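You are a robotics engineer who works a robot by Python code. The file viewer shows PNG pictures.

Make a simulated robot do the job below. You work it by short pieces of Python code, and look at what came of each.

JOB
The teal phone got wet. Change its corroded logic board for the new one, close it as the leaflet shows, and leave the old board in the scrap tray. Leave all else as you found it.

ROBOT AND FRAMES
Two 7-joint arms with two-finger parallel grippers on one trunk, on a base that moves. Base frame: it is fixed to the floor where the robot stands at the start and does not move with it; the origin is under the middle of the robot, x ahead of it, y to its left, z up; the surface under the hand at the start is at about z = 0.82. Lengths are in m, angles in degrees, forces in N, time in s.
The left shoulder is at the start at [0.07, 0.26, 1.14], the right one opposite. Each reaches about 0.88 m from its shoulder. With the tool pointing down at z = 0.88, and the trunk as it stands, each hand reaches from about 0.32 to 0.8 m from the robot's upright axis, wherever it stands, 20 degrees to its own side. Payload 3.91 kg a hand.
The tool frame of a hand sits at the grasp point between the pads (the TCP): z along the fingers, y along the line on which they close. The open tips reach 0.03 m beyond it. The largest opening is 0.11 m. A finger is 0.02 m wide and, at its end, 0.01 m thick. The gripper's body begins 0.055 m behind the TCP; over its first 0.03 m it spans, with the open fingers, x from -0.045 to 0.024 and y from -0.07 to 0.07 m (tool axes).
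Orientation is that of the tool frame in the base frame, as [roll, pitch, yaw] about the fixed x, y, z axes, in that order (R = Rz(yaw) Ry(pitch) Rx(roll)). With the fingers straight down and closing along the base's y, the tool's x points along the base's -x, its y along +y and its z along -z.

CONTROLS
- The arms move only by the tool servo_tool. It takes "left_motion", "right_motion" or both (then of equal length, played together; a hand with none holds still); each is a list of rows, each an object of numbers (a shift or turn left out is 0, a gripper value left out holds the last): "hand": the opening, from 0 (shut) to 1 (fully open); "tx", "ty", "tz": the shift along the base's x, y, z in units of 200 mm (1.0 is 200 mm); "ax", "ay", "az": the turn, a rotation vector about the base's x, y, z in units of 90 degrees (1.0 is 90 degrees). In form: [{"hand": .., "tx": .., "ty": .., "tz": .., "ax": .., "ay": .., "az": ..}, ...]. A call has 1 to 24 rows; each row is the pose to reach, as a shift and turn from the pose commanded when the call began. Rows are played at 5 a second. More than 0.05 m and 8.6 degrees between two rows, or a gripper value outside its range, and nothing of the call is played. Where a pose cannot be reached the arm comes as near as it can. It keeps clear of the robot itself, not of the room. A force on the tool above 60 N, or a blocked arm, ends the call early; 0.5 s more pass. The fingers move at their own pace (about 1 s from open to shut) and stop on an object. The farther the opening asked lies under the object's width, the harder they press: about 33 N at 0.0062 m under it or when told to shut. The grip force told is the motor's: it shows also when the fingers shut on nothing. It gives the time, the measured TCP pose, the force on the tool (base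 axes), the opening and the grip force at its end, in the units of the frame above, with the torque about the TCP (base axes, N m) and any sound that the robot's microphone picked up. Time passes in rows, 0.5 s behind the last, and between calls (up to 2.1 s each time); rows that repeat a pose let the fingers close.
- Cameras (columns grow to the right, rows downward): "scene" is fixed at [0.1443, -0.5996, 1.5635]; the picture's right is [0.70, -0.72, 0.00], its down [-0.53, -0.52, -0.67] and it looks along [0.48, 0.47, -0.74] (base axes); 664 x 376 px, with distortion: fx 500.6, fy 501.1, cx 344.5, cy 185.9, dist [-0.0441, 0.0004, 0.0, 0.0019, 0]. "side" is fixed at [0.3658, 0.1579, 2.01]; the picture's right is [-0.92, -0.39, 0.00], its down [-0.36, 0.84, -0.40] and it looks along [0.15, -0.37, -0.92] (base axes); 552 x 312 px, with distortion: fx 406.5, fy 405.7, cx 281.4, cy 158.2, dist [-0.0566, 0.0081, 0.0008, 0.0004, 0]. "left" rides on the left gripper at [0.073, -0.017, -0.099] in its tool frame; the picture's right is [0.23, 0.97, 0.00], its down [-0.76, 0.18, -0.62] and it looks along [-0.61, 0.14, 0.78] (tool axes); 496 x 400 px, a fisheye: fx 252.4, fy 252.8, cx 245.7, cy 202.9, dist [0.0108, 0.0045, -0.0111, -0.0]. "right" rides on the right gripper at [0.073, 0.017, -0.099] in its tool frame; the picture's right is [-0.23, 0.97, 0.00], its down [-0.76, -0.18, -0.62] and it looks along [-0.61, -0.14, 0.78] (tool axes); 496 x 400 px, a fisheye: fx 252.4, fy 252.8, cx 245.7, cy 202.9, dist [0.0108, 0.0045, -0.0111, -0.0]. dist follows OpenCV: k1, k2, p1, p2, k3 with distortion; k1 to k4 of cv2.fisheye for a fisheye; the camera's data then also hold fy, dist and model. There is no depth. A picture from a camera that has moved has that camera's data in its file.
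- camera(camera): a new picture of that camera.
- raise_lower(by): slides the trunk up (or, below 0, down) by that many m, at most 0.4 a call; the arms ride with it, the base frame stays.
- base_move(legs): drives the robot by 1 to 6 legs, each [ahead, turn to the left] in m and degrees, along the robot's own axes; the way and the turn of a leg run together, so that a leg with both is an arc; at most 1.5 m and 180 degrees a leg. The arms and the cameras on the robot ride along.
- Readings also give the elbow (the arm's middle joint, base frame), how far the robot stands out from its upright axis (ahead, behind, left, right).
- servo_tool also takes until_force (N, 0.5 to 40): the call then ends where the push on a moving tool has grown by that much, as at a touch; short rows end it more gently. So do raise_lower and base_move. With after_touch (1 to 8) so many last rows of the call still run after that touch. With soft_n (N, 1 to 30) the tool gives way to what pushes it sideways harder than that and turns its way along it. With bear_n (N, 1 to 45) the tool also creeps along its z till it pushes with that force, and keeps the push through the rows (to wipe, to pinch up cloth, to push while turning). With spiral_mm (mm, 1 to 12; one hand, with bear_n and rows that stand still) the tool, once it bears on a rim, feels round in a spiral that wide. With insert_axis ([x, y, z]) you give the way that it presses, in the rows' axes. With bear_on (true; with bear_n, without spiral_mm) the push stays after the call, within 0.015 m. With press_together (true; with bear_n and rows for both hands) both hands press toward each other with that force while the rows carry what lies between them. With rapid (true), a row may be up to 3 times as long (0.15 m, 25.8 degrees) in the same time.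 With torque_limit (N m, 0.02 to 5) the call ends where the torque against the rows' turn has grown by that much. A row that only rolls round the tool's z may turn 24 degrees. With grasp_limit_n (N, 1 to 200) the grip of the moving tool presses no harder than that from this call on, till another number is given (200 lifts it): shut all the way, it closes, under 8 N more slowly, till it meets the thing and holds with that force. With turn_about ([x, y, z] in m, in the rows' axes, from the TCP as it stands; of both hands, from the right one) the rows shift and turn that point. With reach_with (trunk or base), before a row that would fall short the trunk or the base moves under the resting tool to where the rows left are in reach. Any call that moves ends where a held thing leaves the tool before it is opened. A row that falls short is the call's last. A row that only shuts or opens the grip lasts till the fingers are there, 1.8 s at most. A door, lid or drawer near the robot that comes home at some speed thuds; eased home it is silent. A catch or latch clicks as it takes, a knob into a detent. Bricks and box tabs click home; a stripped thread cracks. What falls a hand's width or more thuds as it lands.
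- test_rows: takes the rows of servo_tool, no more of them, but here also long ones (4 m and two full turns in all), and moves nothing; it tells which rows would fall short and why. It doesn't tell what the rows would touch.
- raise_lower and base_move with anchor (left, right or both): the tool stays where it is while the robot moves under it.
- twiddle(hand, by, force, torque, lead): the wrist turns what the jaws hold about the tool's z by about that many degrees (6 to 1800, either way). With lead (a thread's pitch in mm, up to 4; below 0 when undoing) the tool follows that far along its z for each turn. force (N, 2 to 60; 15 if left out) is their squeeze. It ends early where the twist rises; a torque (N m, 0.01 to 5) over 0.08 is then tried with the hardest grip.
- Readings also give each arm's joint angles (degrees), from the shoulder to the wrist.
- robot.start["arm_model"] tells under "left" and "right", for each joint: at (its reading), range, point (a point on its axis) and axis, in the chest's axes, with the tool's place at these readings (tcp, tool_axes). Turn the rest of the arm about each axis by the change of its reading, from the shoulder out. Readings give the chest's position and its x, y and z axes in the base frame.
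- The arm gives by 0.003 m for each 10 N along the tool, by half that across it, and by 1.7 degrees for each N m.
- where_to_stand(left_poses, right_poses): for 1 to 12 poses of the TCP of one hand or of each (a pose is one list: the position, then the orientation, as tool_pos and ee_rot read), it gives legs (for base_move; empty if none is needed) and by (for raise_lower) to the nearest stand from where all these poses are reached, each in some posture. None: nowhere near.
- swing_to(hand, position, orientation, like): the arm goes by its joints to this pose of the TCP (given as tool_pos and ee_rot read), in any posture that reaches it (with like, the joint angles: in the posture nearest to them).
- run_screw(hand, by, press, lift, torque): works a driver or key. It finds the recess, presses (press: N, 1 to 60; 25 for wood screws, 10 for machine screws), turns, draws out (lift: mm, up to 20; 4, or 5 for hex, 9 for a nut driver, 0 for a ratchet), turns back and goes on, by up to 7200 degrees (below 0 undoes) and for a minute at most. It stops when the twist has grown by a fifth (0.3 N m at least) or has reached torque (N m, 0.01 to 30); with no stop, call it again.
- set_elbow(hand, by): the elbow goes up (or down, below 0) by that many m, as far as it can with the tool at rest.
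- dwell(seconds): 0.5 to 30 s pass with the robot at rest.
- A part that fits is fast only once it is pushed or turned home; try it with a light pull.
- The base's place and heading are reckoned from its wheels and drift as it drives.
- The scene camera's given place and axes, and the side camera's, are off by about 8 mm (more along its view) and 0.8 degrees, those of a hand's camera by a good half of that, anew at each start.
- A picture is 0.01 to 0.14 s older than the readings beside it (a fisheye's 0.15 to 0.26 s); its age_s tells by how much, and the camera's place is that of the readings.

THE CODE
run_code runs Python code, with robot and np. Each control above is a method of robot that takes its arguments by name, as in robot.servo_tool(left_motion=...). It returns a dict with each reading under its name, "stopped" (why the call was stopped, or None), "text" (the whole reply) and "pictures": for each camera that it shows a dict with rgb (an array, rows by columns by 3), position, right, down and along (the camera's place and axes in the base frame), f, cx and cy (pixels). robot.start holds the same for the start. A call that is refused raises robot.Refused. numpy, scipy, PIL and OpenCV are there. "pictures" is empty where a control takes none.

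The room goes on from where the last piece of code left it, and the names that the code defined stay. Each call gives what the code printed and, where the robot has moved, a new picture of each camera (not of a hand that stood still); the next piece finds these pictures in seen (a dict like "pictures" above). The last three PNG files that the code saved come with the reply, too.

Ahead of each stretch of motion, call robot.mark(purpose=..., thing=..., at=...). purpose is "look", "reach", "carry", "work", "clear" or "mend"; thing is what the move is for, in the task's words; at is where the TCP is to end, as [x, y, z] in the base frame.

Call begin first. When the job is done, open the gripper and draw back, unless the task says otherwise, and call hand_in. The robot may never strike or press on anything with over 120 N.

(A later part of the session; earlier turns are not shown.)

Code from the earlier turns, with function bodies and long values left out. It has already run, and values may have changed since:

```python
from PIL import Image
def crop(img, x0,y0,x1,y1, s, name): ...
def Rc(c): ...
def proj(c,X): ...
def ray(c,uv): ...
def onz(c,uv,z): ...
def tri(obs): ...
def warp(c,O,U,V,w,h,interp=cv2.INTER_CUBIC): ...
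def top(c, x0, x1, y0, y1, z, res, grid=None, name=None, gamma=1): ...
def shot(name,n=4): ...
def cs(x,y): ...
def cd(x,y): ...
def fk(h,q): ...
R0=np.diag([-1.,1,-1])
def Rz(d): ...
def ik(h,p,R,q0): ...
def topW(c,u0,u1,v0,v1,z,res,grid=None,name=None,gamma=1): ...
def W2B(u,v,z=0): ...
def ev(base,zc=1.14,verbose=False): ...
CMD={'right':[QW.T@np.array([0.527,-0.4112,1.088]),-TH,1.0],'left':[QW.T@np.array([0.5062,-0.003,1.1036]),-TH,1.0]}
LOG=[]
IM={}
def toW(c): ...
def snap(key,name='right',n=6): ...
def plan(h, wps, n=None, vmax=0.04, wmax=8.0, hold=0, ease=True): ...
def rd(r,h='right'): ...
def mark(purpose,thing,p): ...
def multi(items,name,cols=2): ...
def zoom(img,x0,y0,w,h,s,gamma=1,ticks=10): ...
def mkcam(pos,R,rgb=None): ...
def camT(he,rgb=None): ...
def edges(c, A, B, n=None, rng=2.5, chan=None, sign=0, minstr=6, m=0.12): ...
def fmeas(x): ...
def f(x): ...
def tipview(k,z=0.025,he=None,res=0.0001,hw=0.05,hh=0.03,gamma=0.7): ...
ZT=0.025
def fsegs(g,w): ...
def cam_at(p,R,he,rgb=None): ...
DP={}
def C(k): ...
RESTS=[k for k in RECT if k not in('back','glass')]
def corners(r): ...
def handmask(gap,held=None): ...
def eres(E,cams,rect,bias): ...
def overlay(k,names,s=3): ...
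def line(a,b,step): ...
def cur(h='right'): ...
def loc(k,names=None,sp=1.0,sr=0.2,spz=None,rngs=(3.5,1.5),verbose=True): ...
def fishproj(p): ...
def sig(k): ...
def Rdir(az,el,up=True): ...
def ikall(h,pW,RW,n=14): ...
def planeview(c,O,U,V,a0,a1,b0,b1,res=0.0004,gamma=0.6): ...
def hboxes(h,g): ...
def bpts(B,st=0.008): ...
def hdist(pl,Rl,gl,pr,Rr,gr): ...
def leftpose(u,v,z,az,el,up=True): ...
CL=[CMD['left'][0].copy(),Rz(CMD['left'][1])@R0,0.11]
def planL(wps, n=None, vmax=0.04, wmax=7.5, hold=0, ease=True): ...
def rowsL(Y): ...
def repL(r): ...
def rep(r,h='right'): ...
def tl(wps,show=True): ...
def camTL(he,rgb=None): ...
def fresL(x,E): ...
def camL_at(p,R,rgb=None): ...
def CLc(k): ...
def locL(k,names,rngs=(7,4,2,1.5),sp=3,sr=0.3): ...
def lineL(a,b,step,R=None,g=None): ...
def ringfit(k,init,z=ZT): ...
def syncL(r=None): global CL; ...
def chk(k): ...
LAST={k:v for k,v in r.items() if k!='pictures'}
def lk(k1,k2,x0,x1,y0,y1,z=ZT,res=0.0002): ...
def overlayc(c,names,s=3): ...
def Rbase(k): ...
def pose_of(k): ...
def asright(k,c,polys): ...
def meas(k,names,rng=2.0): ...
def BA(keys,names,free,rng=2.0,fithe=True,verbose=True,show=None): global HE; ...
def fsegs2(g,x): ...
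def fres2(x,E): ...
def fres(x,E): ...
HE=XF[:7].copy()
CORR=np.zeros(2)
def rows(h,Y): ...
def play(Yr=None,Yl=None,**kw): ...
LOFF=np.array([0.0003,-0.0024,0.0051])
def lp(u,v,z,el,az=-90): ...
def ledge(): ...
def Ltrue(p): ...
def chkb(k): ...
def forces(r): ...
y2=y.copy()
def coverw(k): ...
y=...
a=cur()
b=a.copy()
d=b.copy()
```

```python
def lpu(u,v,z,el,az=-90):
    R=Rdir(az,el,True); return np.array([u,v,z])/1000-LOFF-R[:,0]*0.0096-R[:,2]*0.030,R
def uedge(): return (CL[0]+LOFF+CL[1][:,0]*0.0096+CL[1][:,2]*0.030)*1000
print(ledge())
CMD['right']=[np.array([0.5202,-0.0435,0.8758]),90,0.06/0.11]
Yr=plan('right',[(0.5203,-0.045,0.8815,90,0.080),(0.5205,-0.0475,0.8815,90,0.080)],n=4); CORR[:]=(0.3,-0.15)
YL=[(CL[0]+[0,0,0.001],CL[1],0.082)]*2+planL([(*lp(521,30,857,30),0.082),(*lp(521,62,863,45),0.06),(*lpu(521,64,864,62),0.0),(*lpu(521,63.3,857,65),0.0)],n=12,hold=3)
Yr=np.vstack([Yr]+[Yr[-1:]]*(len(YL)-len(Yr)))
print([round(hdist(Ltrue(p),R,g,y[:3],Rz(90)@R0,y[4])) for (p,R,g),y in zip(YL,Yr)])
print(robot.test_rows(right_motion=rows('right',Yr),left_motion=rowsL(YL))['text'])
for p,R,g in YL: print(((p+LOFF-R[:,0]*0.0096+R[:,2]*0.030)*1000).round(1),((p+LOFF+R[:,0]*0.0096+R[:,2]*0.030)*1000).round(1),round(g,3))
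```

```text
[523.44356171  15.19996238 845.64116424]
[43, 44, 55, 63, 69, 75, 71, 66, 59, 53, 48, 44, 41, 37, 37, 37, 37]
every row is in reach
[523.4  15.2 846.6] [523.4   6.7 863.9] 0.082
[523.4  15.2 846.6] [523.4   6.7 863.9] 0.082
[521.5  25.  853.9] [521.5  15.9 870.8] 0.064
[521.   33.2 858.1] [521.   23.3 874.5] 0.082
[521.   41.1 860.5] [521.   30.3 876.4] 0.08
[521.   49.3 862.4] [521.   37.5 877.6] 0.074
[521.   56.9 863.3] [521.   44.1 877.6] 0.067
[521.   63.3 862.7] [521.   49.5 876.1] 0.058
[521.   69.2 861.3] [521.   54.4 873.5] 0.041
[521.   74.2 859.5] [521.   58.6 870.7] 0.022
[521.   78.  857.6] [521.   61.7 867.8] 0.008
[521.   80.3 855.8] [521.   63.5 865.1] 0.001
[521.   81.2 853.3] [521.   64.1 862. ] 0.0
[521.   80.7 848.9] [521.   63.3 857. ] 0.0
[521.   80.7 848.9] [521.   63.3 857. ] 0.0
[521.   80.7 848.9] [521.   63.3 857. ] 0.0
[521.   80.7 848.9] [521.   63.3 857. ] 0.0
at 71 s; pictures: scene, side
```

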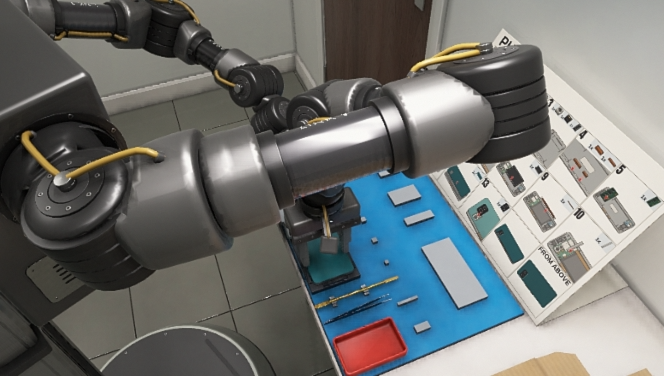

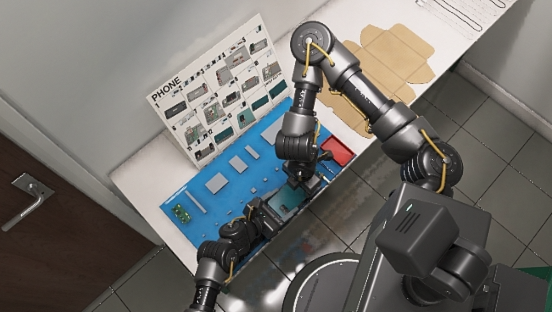

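```python
LOFF[0]=-0.0024
YL=[(CL[0]+[0,0,0.001],CL[1],0.082)]*3+planL([(*lp(520.6,30,857,30),0.082),(*lp(520.6,62,863,45),0.06),(*lpu(520.6,64,864,62),0.0),(*lpu(520.6,63.3,857,65),0.0)],n=12,hold=2)
YL=[(p,R,0.082 if i<6 else g) for i,(p,R,g) in enumerate(YL)]
mark('mend','teal phone (hold the frame)',YL[-1][0])
r=play(Yr[:len(YL)],YL)
c=snap('b21'); IM['b21']['held']=(-0.1,-0.045,-0.06,-0.03); loc('b21',RESTS,sp=3,spz=3); loc('b21',RESTS+['back'],sp=3,spz=3)
cl=snap('l7','left'); IM['l7']['cmdL']=list(CL)
Image.fromarray(zoom(cl['rgb'],130,60,230,190,5,0.7,0)).save('a.png')
```

```text
r t 75.8 W [520.7 -44.2 882.7] cmd [520.5 -47.5 881.5] 90.0 rot [ 0.4 -0.1 89.8] F [ 0.4 -0.6  0.8] T [0.0, 0.01, 0.02] gap 0.0792 grip 0.0
L t 75.8 W [525.7  85.5 872.5] cmd [523.   87.1 875. ] rot err [ 0.2 -0.2  0.3] F [-0.3 -0.6  0.4] gap 0.0003 q [84.1, -3.0, -103.0, 94.6, -53.9, -0.3, -106.4] elbow [0.44 0.41 1.17]
   > left_mean force: [-0.03, -0.13, -0.2]
   > right_mean force: [0.09, 0.0, -0.18]
b21 d [-1.6   0.57  0.77  0.19  0.51  0.01] sd [0.1  0.15 0.21 0.07 0.06 0.05] n 146 mad 0.06 tip [518.68 -46.85 857.27]
b21 d [-1.76  0.89  0.63  0.07  0.43 -0.08] sd [0.05 0.05 0.13 0.05 0.05 0.02] n 211 mad 0.08 tip [518.55 -46.58 857.13]
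at 76 s; pictures: scene, right, left, side, a.png
```

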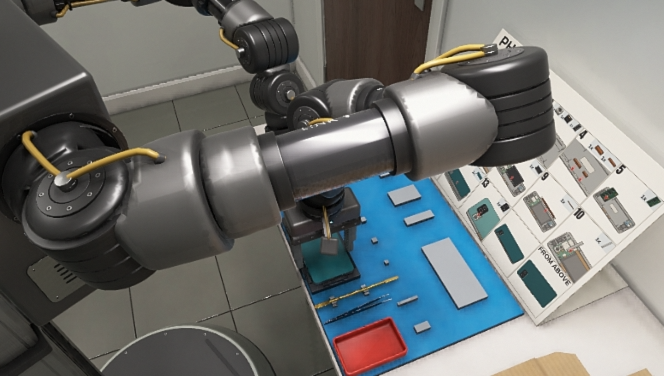

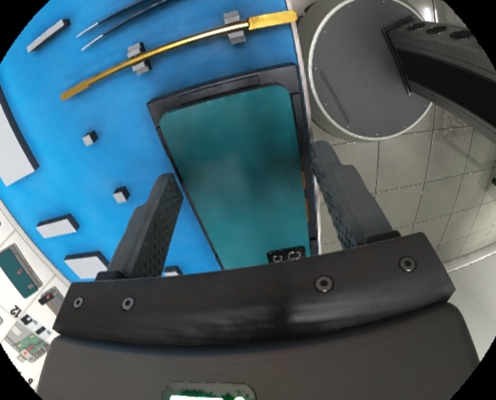

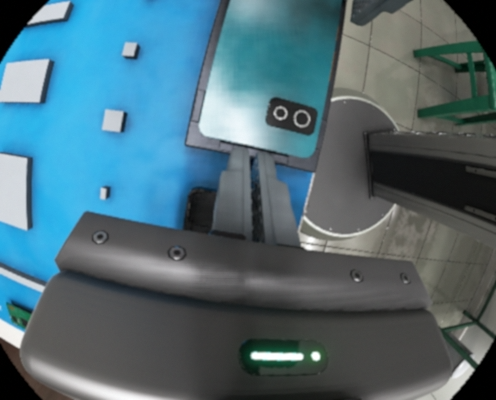

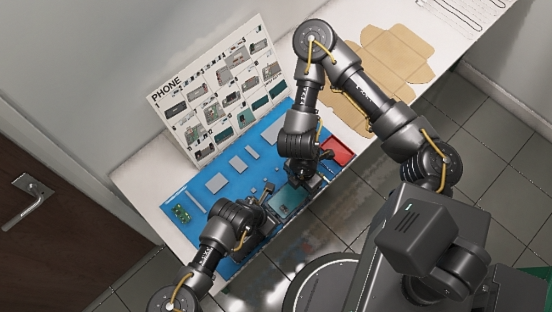

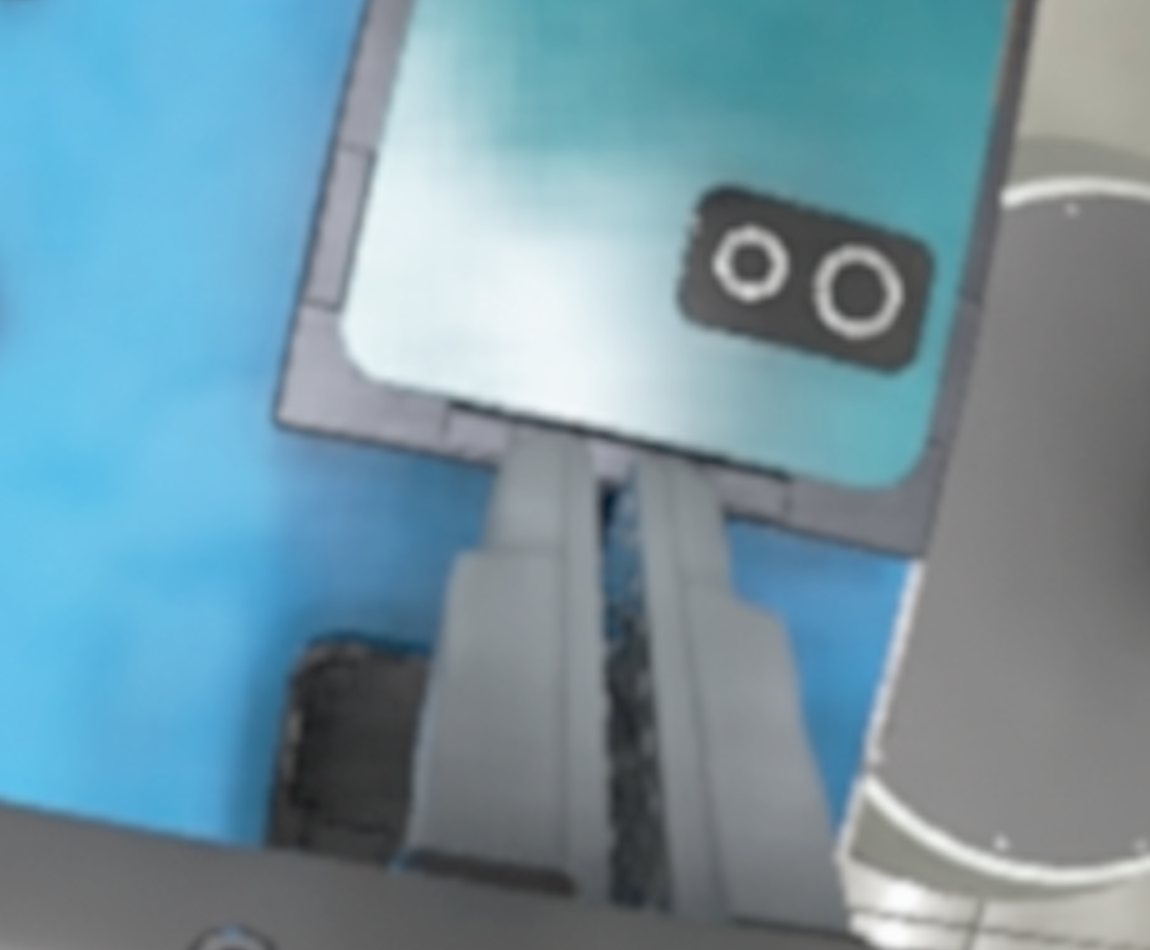

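```python
CMD['right'][0]=np.array([0.5186,-0.0466,0.8821]); CORR[:]=(-0.08,-0.40)
p0=CL[0].copy(); p1=p0+[-0.0012,0,-0.003]; p2=p1+[0,0,-0.008]
YL=lineL(p0,p1,0.003)+lineL(p1,p2,0.001)
mark('work','teal phone (hold the frame)',p1+[0,0,-0.004])
r=play(None,YL,until_force=2.5)
syncL(); print(uedge())
cl=snap('l8','left'); IM['l8']['cmdL']=list(CL)
Image.fromarray(zoom(cl['rgb'],180,110,150,90,8,0.7,0)).save('a.png')
```

```text
L t 77.8 W [523.2  88.4 866.2] cmd [521.8  87.1 864. ] rot err [ 0.2 -0.1  0.3] F [ 0.1  0.6 -0.1] gap 0.0003 q [83.5, -2.9, -103.5, 94.3, -53.6, -0.6, -106.9] elbow [0.44 0.41 1.16]
   > stopped in row 7 (left hand): the force on the tool changed by as much as was asked; the commanded pose now lies on the row's line, as far along as the tool got
STOPPED
[520.3946479   64.76501571 849.09345711]
at 78 s; pictures: scene, left, side, a.png
```

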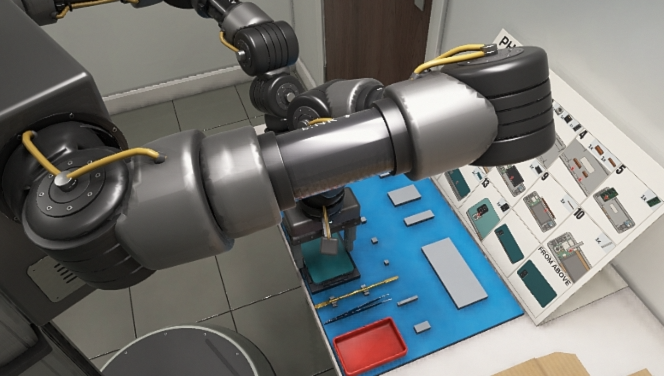

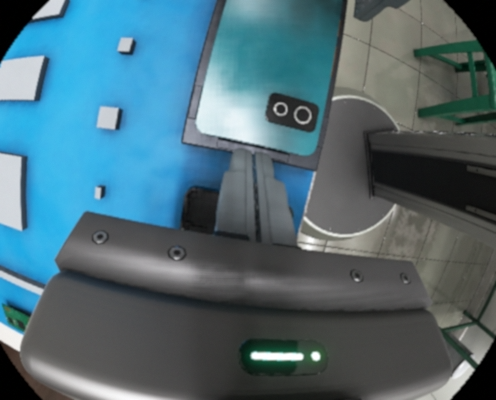

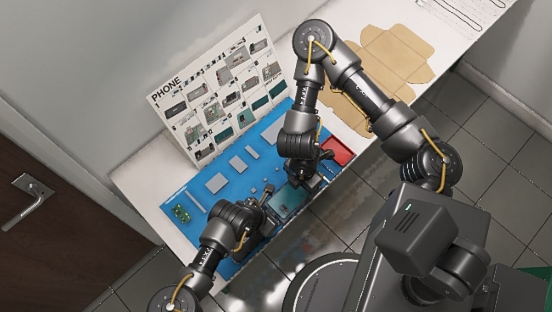

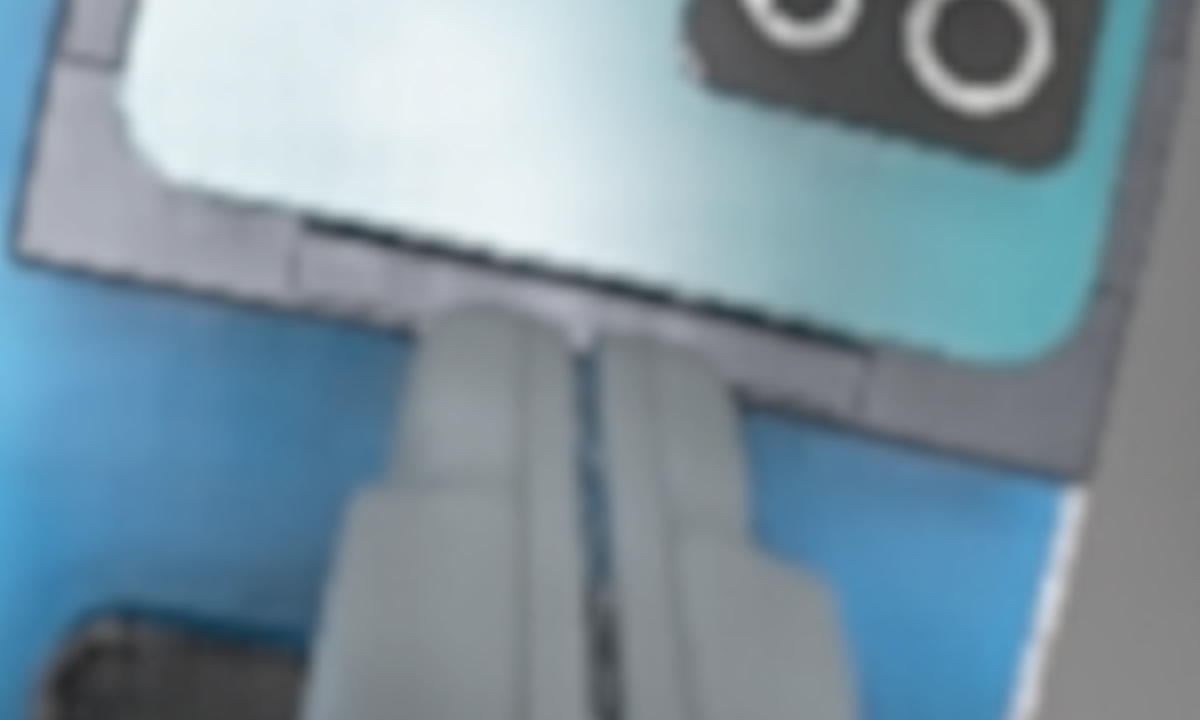

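```python
p0=CL[0].copy(); p1=p0+[0,-0.0027,0.0014]; p2=p1+[0,-0.006,0]
YL=lineL(p0,p1,0.0015)+lineL(p1,p2,0.0015); YL+=[YL[-1]]*2
a=cur(); b=np.array([0.5205,-0.0478,0.8762,90,0.080])
r=play(line(a,b,0.0012),YL)
chkb('b22')
cl=snap('l9','left'); IM['l9']['cmdL']=list(CL)
Image.fromarray(zoom(cl['rgb'],180,110,150,90,8,0.7,0)).save('a.png')
```

```text
r t 80.4 W [522.1 -48.  875.5] cmd [520.5 -47.8 876.2] 90.0 rot [ 0.1  0.2 89.9] F [-0.9 -0.1 -0.3] T [0.0, -0.02, -0.01] gap 0.0792 grip 0.0
L t 80.4 W [524.6  83.4 869. ] cmd [522.6  79.8 868.6] rot err [0.8 0.  0.1] F [-0.1  9.6 -0.8] gap 0.0003 q [83.9, -4.1, -103.3, 93.9, -54.4, -0.7, -105.9] elbow [0.44 0.41 1.16]
   > left_mean force: [4.13, 9.41, -0.01]
   > right_mean force: [0.05, 0.02, -0.02]
b22 rests [519.59 -47.66 851.71] [-0.08  0.07  0.05] with cover [519.47 -47.18 851.56] [-0.28 -0.02 -0.11]
at 80 s; pictures: scene, right, left, side, a.png
```

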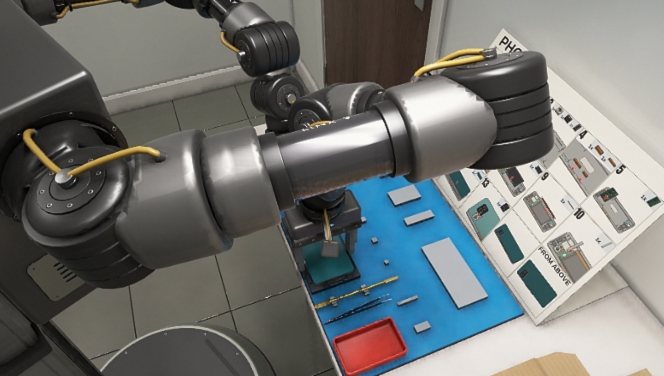

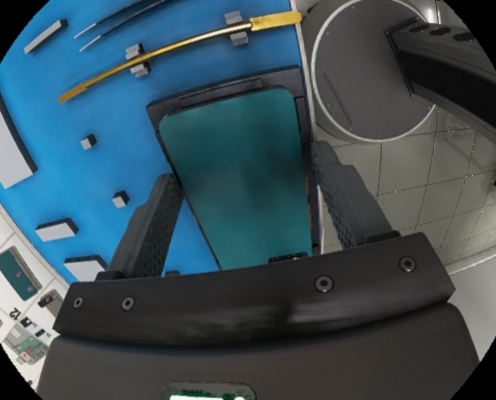

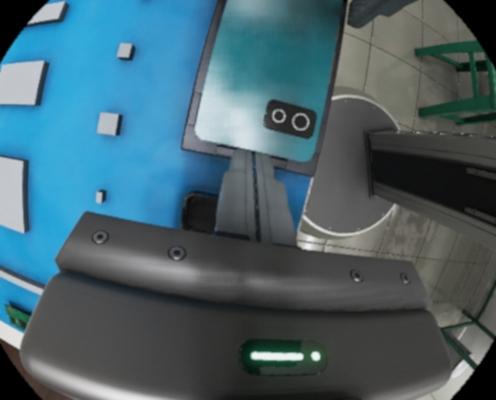

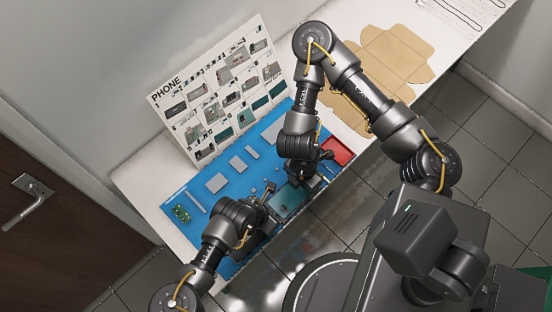

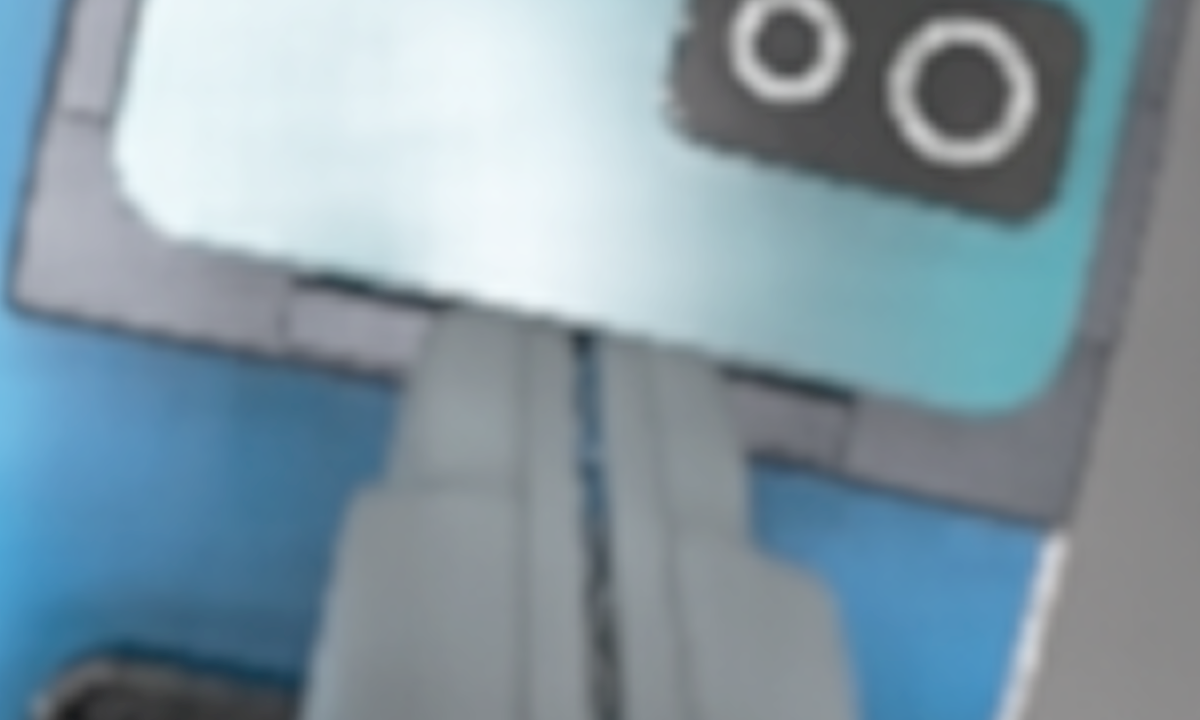

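```python
p0=CL[0].copy(); p1=p0+[0.002,0.0015,-0.005]; p2=p1+[0.004,-0.011,0]
YL=lineL(p0,p1,0.002)+lineL(p1,p2,0.002); YL+=[YL[-1]]*2
r=play(None,YL)
y=cur(); y[0]+=0.0005; y[4]=0
mark('work','back cover of the teal phone',y+[0,0,0.01,0,0])
r=play(np.array([y]*6),grasp_limit_n=12)
chkb('b23'); print(coverw('b23'))
cl=snap('l10','left'); IM['l10']['cmdL']=list(CL)
Image.fromarray(zoom(cl['rgb'],180,110,150,90,8,0.7,0)).save('a.png')
```

```text
L t 82.6 W [526.2  83.9 867.9] cmd [528.6  70.3 863.6] rot err [ 1.4  0.4 -0.2] F [-9.2 30.1 15.3] gap 0.0003 q [84.1, -5.3, -103.4, 91.9, -55.1, 0.5, -106.4] elbow [0.44 0.4  1.17]
   > left_mean force: [2.21, 30.62, 16.06]
   > right_mean force: [0.47, 0.29, 0.11]
r t 84.8 W [522.8 -44.9 876.4] cmd [521.  -47.8 876.2] 90.0 rot [-0.2  0.3 89.8] F [2.5 0.2 0. ] T [-0.02, -0.07, -0.01] gap 0.0715 grip 10.0
   > left_mean force: [4.86, 29.37, 16.01]
   > right_mean force: [2.4, -1.7, 0.15]
b23 rests [520.51 -46.17 852.8 ] [-0.23  0.01  0.03] with cover [520.41 -45.54 852.78] [-0.45 -0.03 -0.17]
numpy/_core/fromnumeric.py:3860: RuntimeWarning: Mean of empty slice.
  return _methods._mean(a, axis=axis, dtype=dtype,
numpy/_core/_methods.py:144: RuntimeWarning: invalid value encountered in scalar divide
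  ret = ret.dtype.type(ret / rcount)
(nan, 36.08, 'w', nan)
at 85 s; pictures: scene, right, left, side, a.png
```

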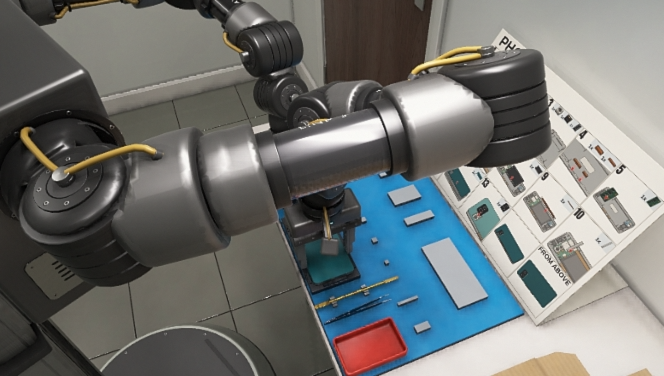

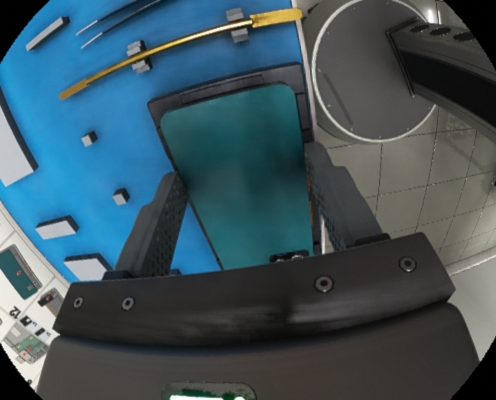

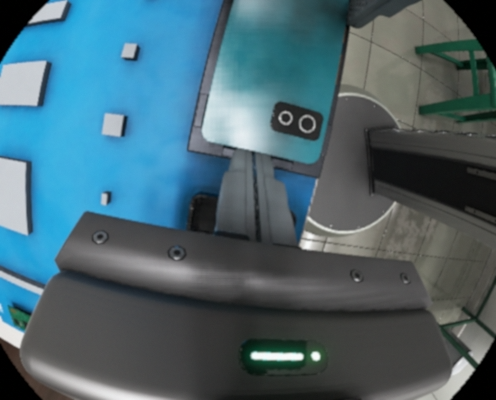

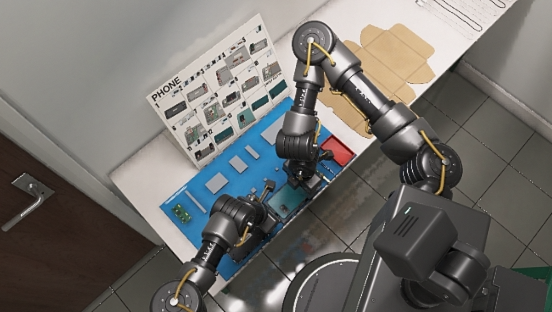

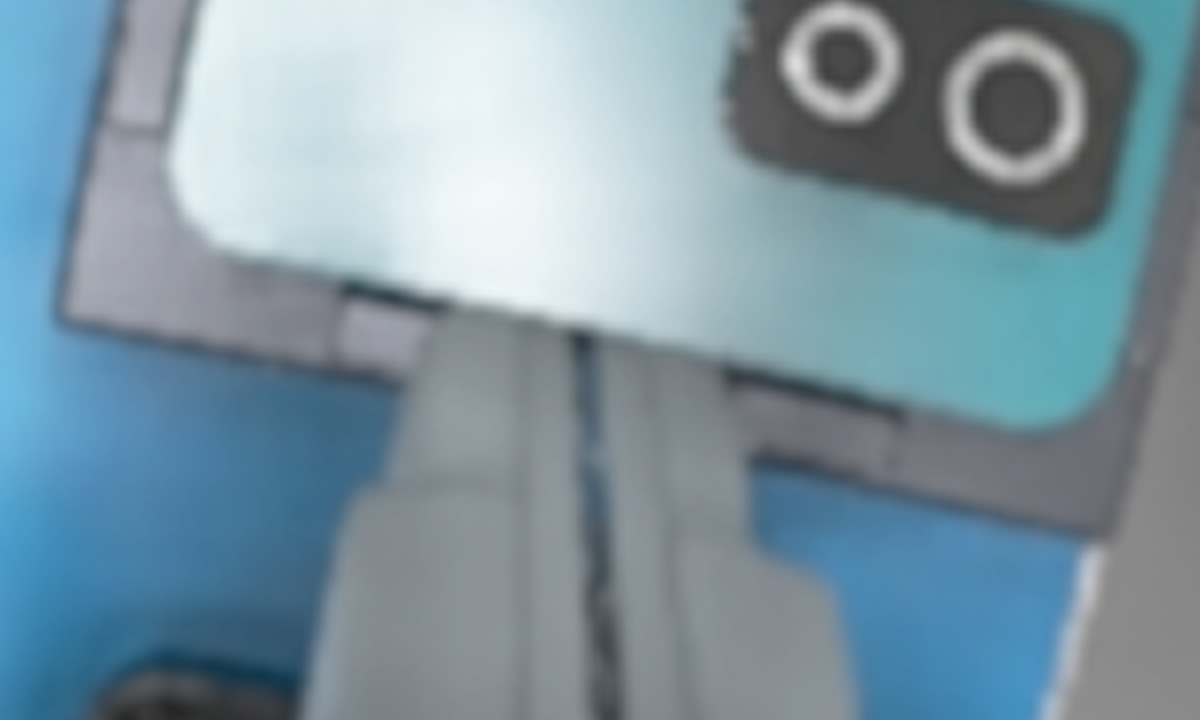

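```python
p0=CL[0].copy(); YL=lineL(p0,p0+[0.0,0.0025,0.001],0.001)
y=cur(); y[4]=0.078; y2=y.copy(); y2[2]-=0.0014; y2[1]-=0.0012; y2[0]+=0.0003; CORR[:]=(0.15,0)
r=play(np.array([y,y,y,y2,y2,y2]),YL); chkb('b24')
y=cur(); y[4]=0
r=play(np.array([y]*6),grasp_limit_n=12); repL(r)
chkb('b25'); print(coverw('b25'))
```

```text
r t 87.3 W [524.5 -48.  875.1] cmd [521.3 -49.  874.8] 90.0 rot [-0.   0.1 89.7] F [ 0.4 -1.1  0.1] T [-0.01, -0.04, 0.02] gap 0.0785 grip 0.0
L t 87.3 W [527.6  82.9 867. ] cmd [528.6  72.8 864.6] rot err [ 1.1  0.3 -0.1] F [-6.5 23.7 13.1] gap 0.0001 q [84.1, -5.0, -103.4, 91.8, -54.8, 0.5, -106.7] elbow [0.44 0.4  1.17]
   > left_mean force: [3.28, 23.62, 12.06]
   > right_mean force: [-0.13, -0.31, -0.07]
b24 rests [519.84 -48.53 850.62] [-0.    0.01  0.01] with cover [519.73 -47.92 850.47] [-0.25 -0.08 -0.19]
r t 89.6 W [524.2 -47.9 874.7] cmd [521.3 -49.  874.8] 90.0 rot [ 0.   0.  89.8] F [-0.3 -1.3  0. ] T [0.02, 0.01, 0.03] gap 0.0718 grip 10.3
   > left_mean force: [3.59, 23.11, 12.36]
   > right_mean force: [-0.35, 0.03, 0.26]
L t 89.6 W [527.9  82.8 867. ] cmd [528.6  72.8 864.6] rot err [1.1 0.2 0. ] F [-5.7 23.2 13.7] gap 0.0002 q [84.1, -5.0, -103.4, 91.8, -54.7, 0.5, -106.7] elbow [0.44 0.4  1.17]
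b25 rests [520.59 -48.75 849.91] [ 0.09  0.02 -0.04] with cover [520.48 -48.25 849.84] [-0.11 -0.05 -0.2 ]
(-37.28, 36.53, 'w', 73.81)
at 90 s; pictures: scene, right, side
```

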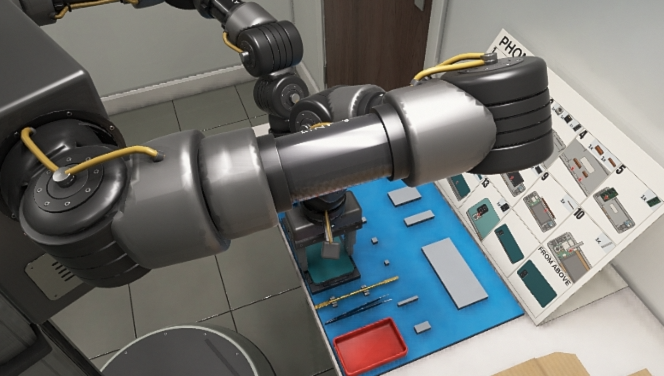

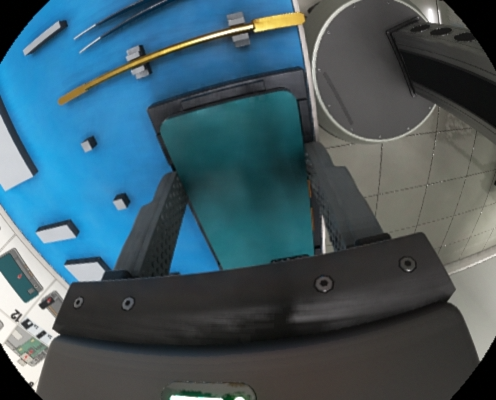

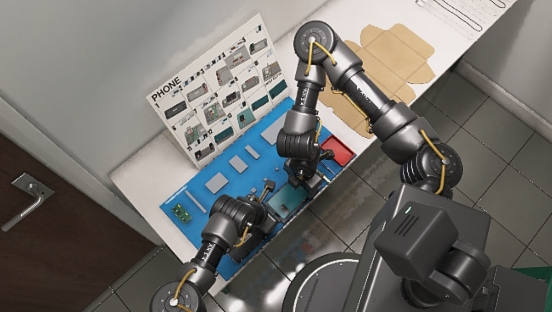

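```python
def _play(Yr=None,Yl=None,**kw):
    global LAST,CL
    if Yr is not None and Yl is not None:
        N=max(len(Yr),len(Yl)); Yr=np.vstack([Yr]+[Yr[-1:]]*(N-len(Yr))); Yl=list(Yl)+[Yl[-1]]*(N-len(Yl))
    N=len(Yr if Yr is not None else Yl)
    for i in range(0,N,24):
        a={}
        if Yr is not None: a['right_motion']=rows('right',Yr[i:i+24])
        if Yl is not None: a['left_motion']=rowsL(Yl[i:i+24])
        r=robot.servo_tool(**a,**kw); CORR[:]=CORR*(Yr is None)
        if Yr is not None: y=Yr[i:i+24][-1]; CMD['right']=[y[:3].copy(),float(y[3]),float(y[4]/0.11)]
        if Yl is not None: y=Yl[i:i+24][-1]; CL=[y[0].copy(),y[1].copy(),y[2]]
        LAST={k:v for k,v in r.items() if k!='pictures'}
        LOG.append((cur(),list(CL),LAST))
        if Yr is not None: rep(r,'right')
        if Yl is not None: repL(r)
        known=('time_s','left_','right_','trunk','robot x','stands','chest','right joints','left joints')
        if forces(r): print('   mean L,R',*forces(r))
        for l in r['text'].split('\n'):
            if not l.startswith(known): print('   >',l)
        if r['stopped']: print('STOPPED'); break
    return r
play=_play
for i in range(26,32):
    y=cur(); y[2]+=0.0015
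    r=play(np.array([y]*3))
    if r['stopped']: break
    chkb('b%d'%i); w=coverw('b%d'%i); print(w)
    lift=(pose_of('b%d'%i)[0][2]-0.025)*1000-849.85
    if 'click' in r['text'] or forces(r)[1][2]<-13 or lift>0.5: break
```

```text
r t 90.3 W [524.3 -47.9 874.8] cmd [521.3 -49.  876.3] 90.0 rot [-0.   0.1 89.8] F [-1.4 -1.  -6.1] T [0.03, 0.1, -0.02] gap 0.0718 grip 9.8
   mean L,R [-5.9 23.6 11.8] [-2.2 -1.1 -5.5]
b26 rests [520.63 -48.78 850.  ] [ 0.06  0.03 -0.02] with cover [520.49 -48.26 849.89] [-0.15 -0.05 -0.2 ]
(-37.25, 36.53, 'w', 73.78)
r t 91.0 W [524.3 -48.  875.6] cmd [521.3 -49.  877.8] 90.0 rot [ 0.1  0.1 89.8] F [-2.9 -0.9 -5.9] T [0.07, 0.07, 0.03] gap 0.0718 grip 9.7
   mean L,R [-5.1 23.  12.3] [-2.7 -1.5 -6.9]
b27 rests [520.71 -48.84 850.7 ] [ 0.05  0.08 -0.01] with cover [520.53 -48.18 850.46] [-0.24 -0.06 -0.23]
(-37.02, 36.47, 'w', 73.49)
at 91 s; pictures: scene, side
```

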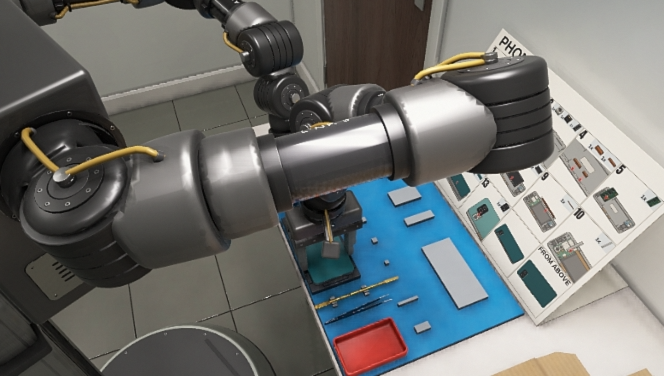

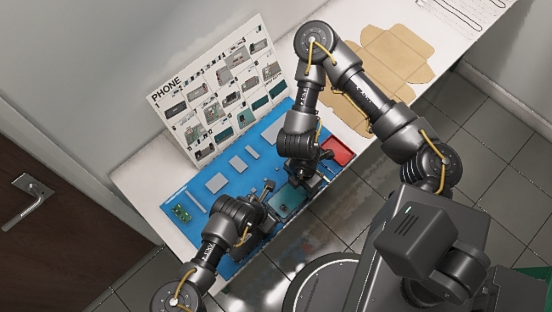

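```python
def depthb(k): return (coverw(k)[3]-71.85)/72*123.7
for i in range(28,34):
    y=cur(); y[2]+=0.0008 if i==28 else 0.0004
    r=play(np.array([y]*3))
    if r['stopped']: break
    chkb('b%d'%i); d=depthb('b%d'%i); print(coverw('b%d'%i),'depth',round(d,2))
    if 'click' in r['text'] or not d>1.35 or abs(forces(r)[1][2])<5: break
```

```text
r t 91.7 W [524.3 -47.  876.6] cmd [521.3 -49.  878.6] 90.0 rot [ 0.1  0.1 89.8] F [-2.9 -2.  -8.4] T [0.01, 0.1, 0.04] gap 0.0719 grip 11.0
   mean L,R [-4.  22.6 12.6] [-3.1 -1.  -7. ]
b28 rests [520.82 -48.88 851.78] [ 0.06  0.05 -0.02] with cover [520.61 -48.12 851.4 ] [-0.27 -0.15 -0.28]
(-36.58, 36.38, 'w', 72.96) depth 1.91
r t 93.7 W [518.9 -47.5 878.9] cmd [521.3 -49.  879. ] 90.0 rot [ 0.3  0.  90. ] F [-9.8  1.3 -0.7] T [0.1, 0.26, -0.05] gap 0.0628 grip 5.3
   mean L,R [-2.6 21.7 11.8] [-4.5 -1.  -0.9]
b29 rests [515.73 -48.19 854.97] [0.17 0.56 0.18] with cover [515.56 -47.9  855.09] [0.07 0.55 0.08]
(nan, nan, 'w', nan) depth nan
at 95 s; pictures: scene, right, side
```

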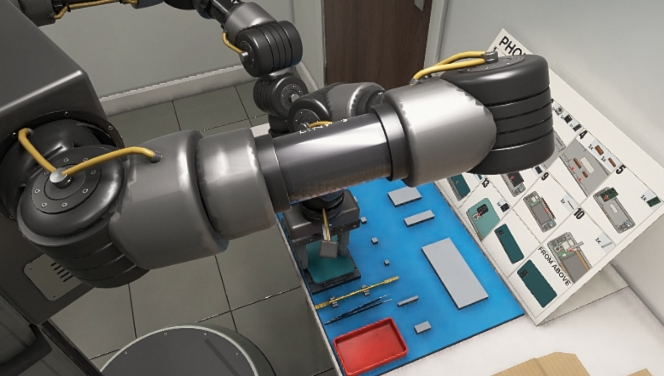

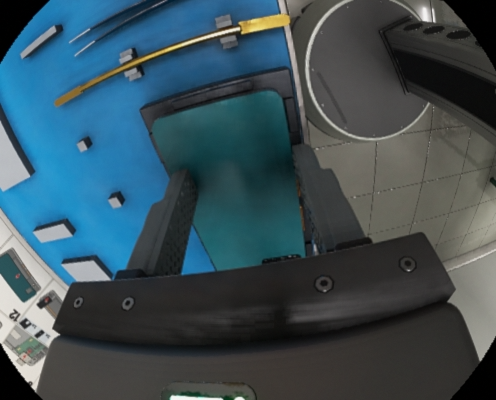

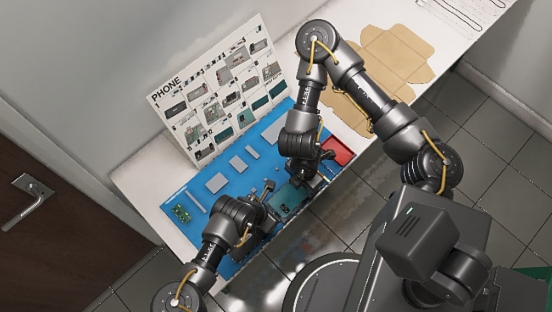

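```python
c=snap('b30',n=8); IM['b30']['held']=(-0.1,-0.045,-0.06,-0.03); DP['b30']=DP['b29'].copy(); loc('b30',RESTS,sp=6,spz=4,sr=0.6)
cl=snap('l11','left'); IM['l11']['cmdL']=list(CL)
multi([top(C(k),0.465,0.575,-0.105,0.07,0.8525,0.00016,0.01,gamma=0.6) for k in ('b24','b30')],'a.png',1)
multi([zoom(IM[k]['rgb'],180,0,200,190,4,0.7,0) for k in ('l10','l11')],'b.png')
```

```text
b30 d [-7.73  0.62  1.46 -0.    1.5   0.18] sd [0.11 0.16 0.22 0.07 0.07 0.05] n 142 mad 0.07 tip [512.92 -48.39 855.47]
at 101 s; pictures: a.png, b.png
```

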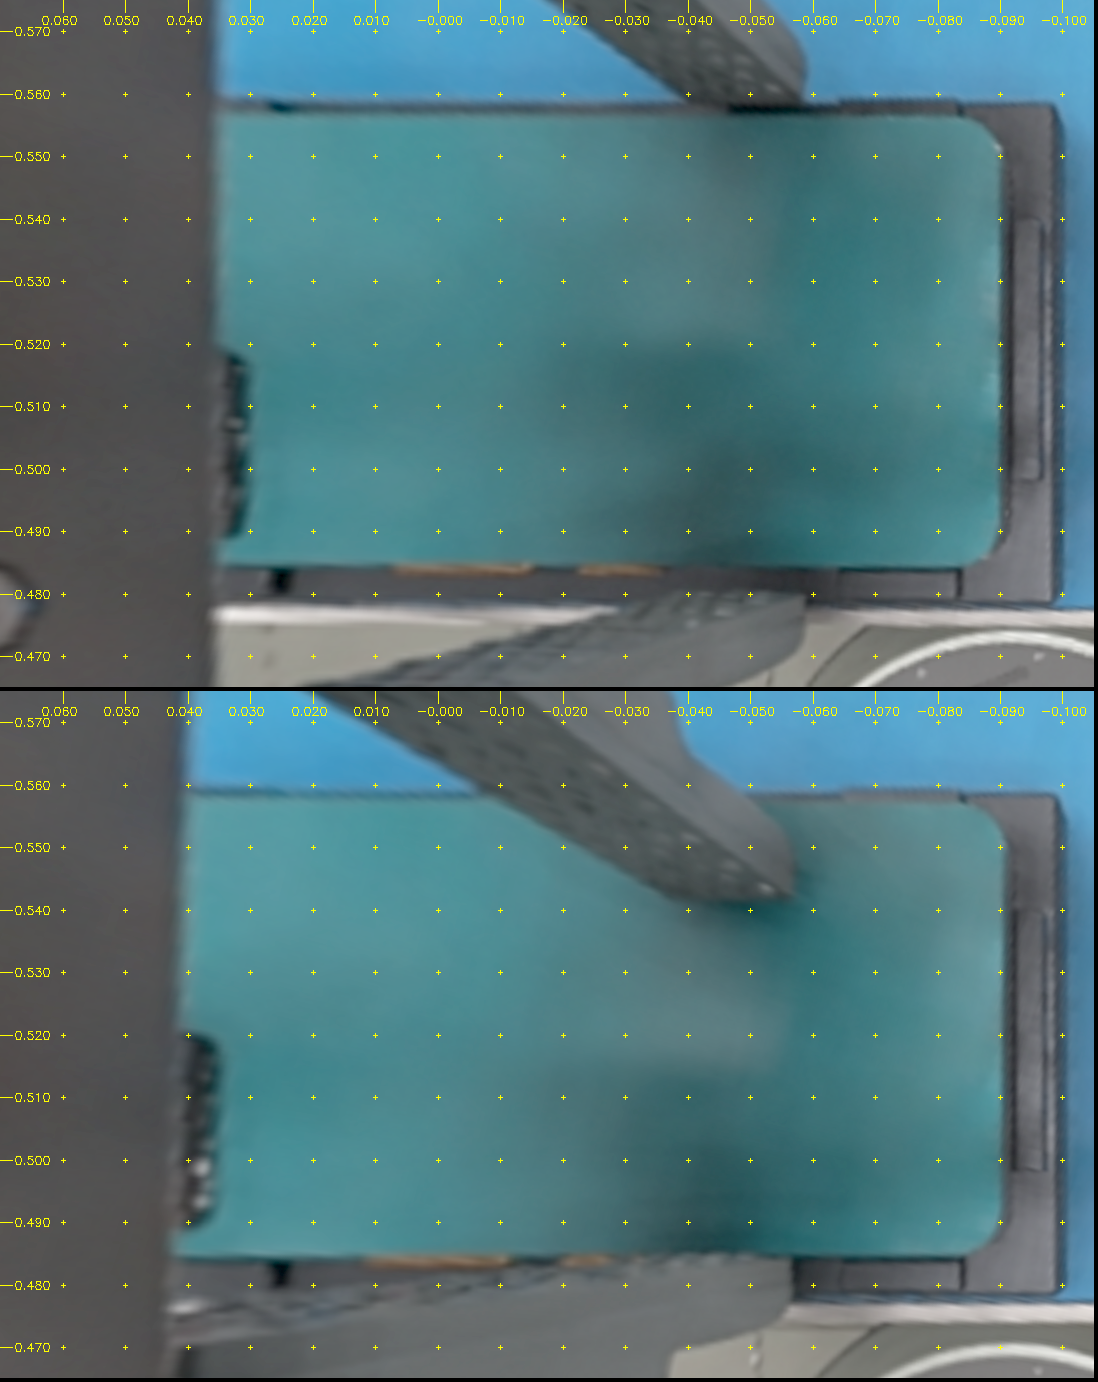

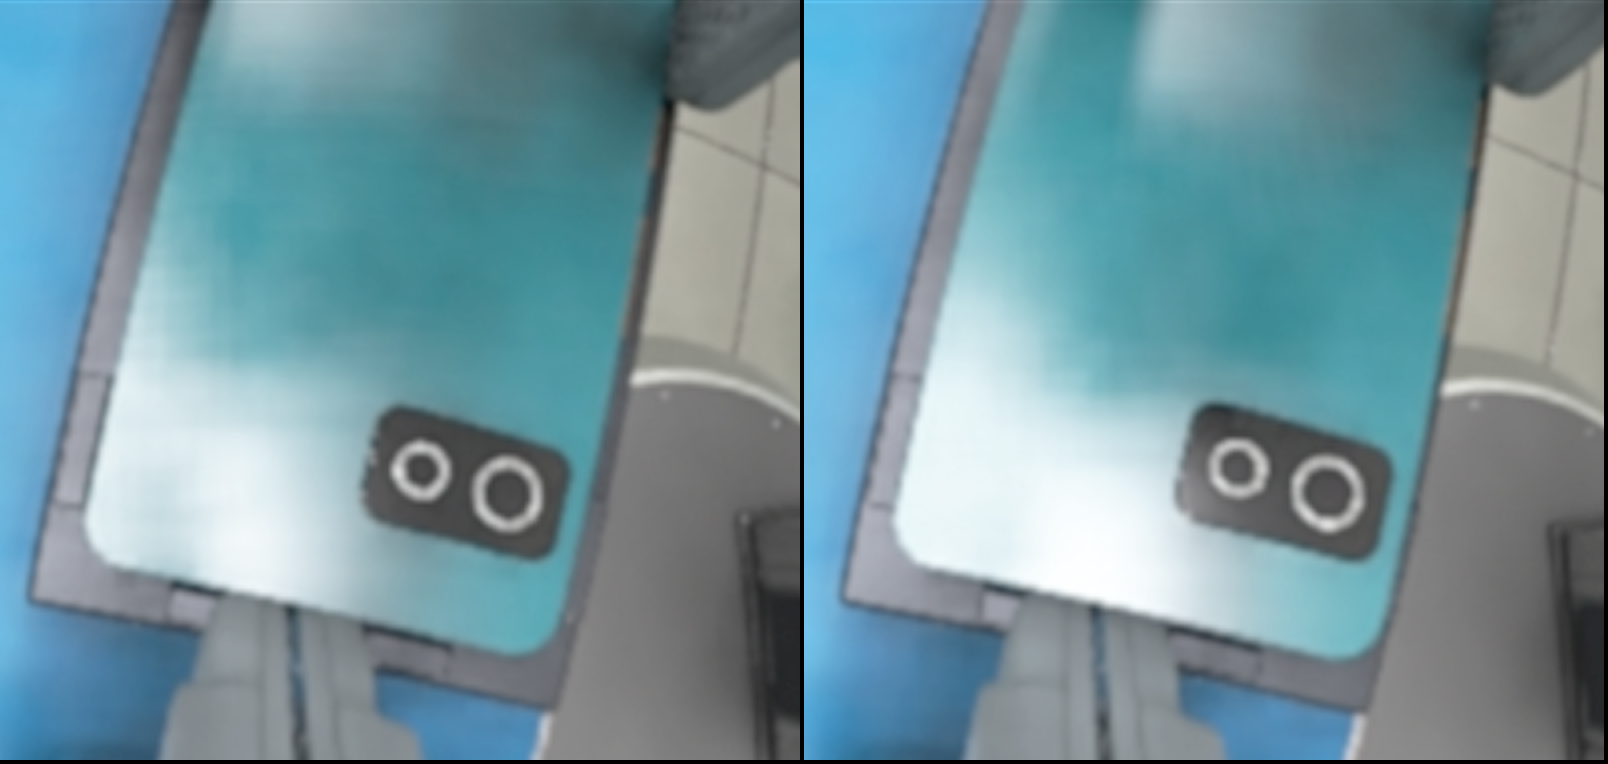

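```python
mark('mend','teal phone (lay it flat)',[0.521,-0.049,0.877])
p0=CL[0].copy(); YL=lineL(p0,p0+[-0.001,0.0105,0.0035],0.0025)
a=cur(); a[4]=0.060; b=a.copy(); b[2]=0.8762; b[0]=0.519; b[4]=0.064
d=b.copy(); d[4]=0.079; d[0]=0.5208; d[2]=0.8775
Yr=np.vstack([[a]*2,line(a,b,0.0008),[b],[d]*4]); Yr[:2,4]=0
r=play(Yr,YL); repL(r)
c=snap('b31',n=6); IM['b31']['held']=(-0.1,-0.045,-0.06,-0.03); loc('b31',RESTS,sp=3,spz=3,sr=0.4); print(coverw('b31'))
cl=snap('l12','left'); IM['l12']['cmdL']=list(CL)
multi([top(C('b31'),0.465,0.575,-0.105,0.04,0.8525,0.00018,0.01,gamma=0.6),zoom(cl['rgb'],180,0,200,190,3.3,0.7,0)],'a.png')
```

```text
r t 104.0 W [523.  -46.7 875.9] cmd [520.8 -49.  877.5] 90.0 rot [ 0.1  0.  89.9] F [0.  0.7 0.4] T [-0.02, -0.01, 0.01] gap 0.0785 grip 0.0
L t 104.0 W [528.8  81.6 868.1] cmd [527.6  83.3 868.1] rot err [0.3 0.  0.1] F [ 0.3  2.6 -0.2] gap 0.0004 q [83.8, -4.0, -103.3, 92.7, -53.9, 0.0, -107.1] elbow [0.44 0.4  1.17]
   mean L,R [-0.   2.8  0.1] [ 0.  -0.2 -0. ]
L t 104.0 W [528.8  81.6 868.1] cmd [527.6  83.3 868.1] rot err [0.3 0.  0.1] F [ 0.3  2.6 -0.2] gap 0.0004 q [83.8, -4.0, -103.3, 92.7, -53.9, 0.0, -107.1] elbow [0.44 0.4  1.17]
b31 d [-0.51  0.15 -0.3   0.2   0.2   0.07] sd [0.1  0.15 0.2  0.07 0.06 0.05] n 139 mad 0.08 tip [520.21 -48.76 852.2 ]
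(-36.77, 35.75, 'w', 72.52)
at 104 s; pictures: scene, right, side, a.png
```

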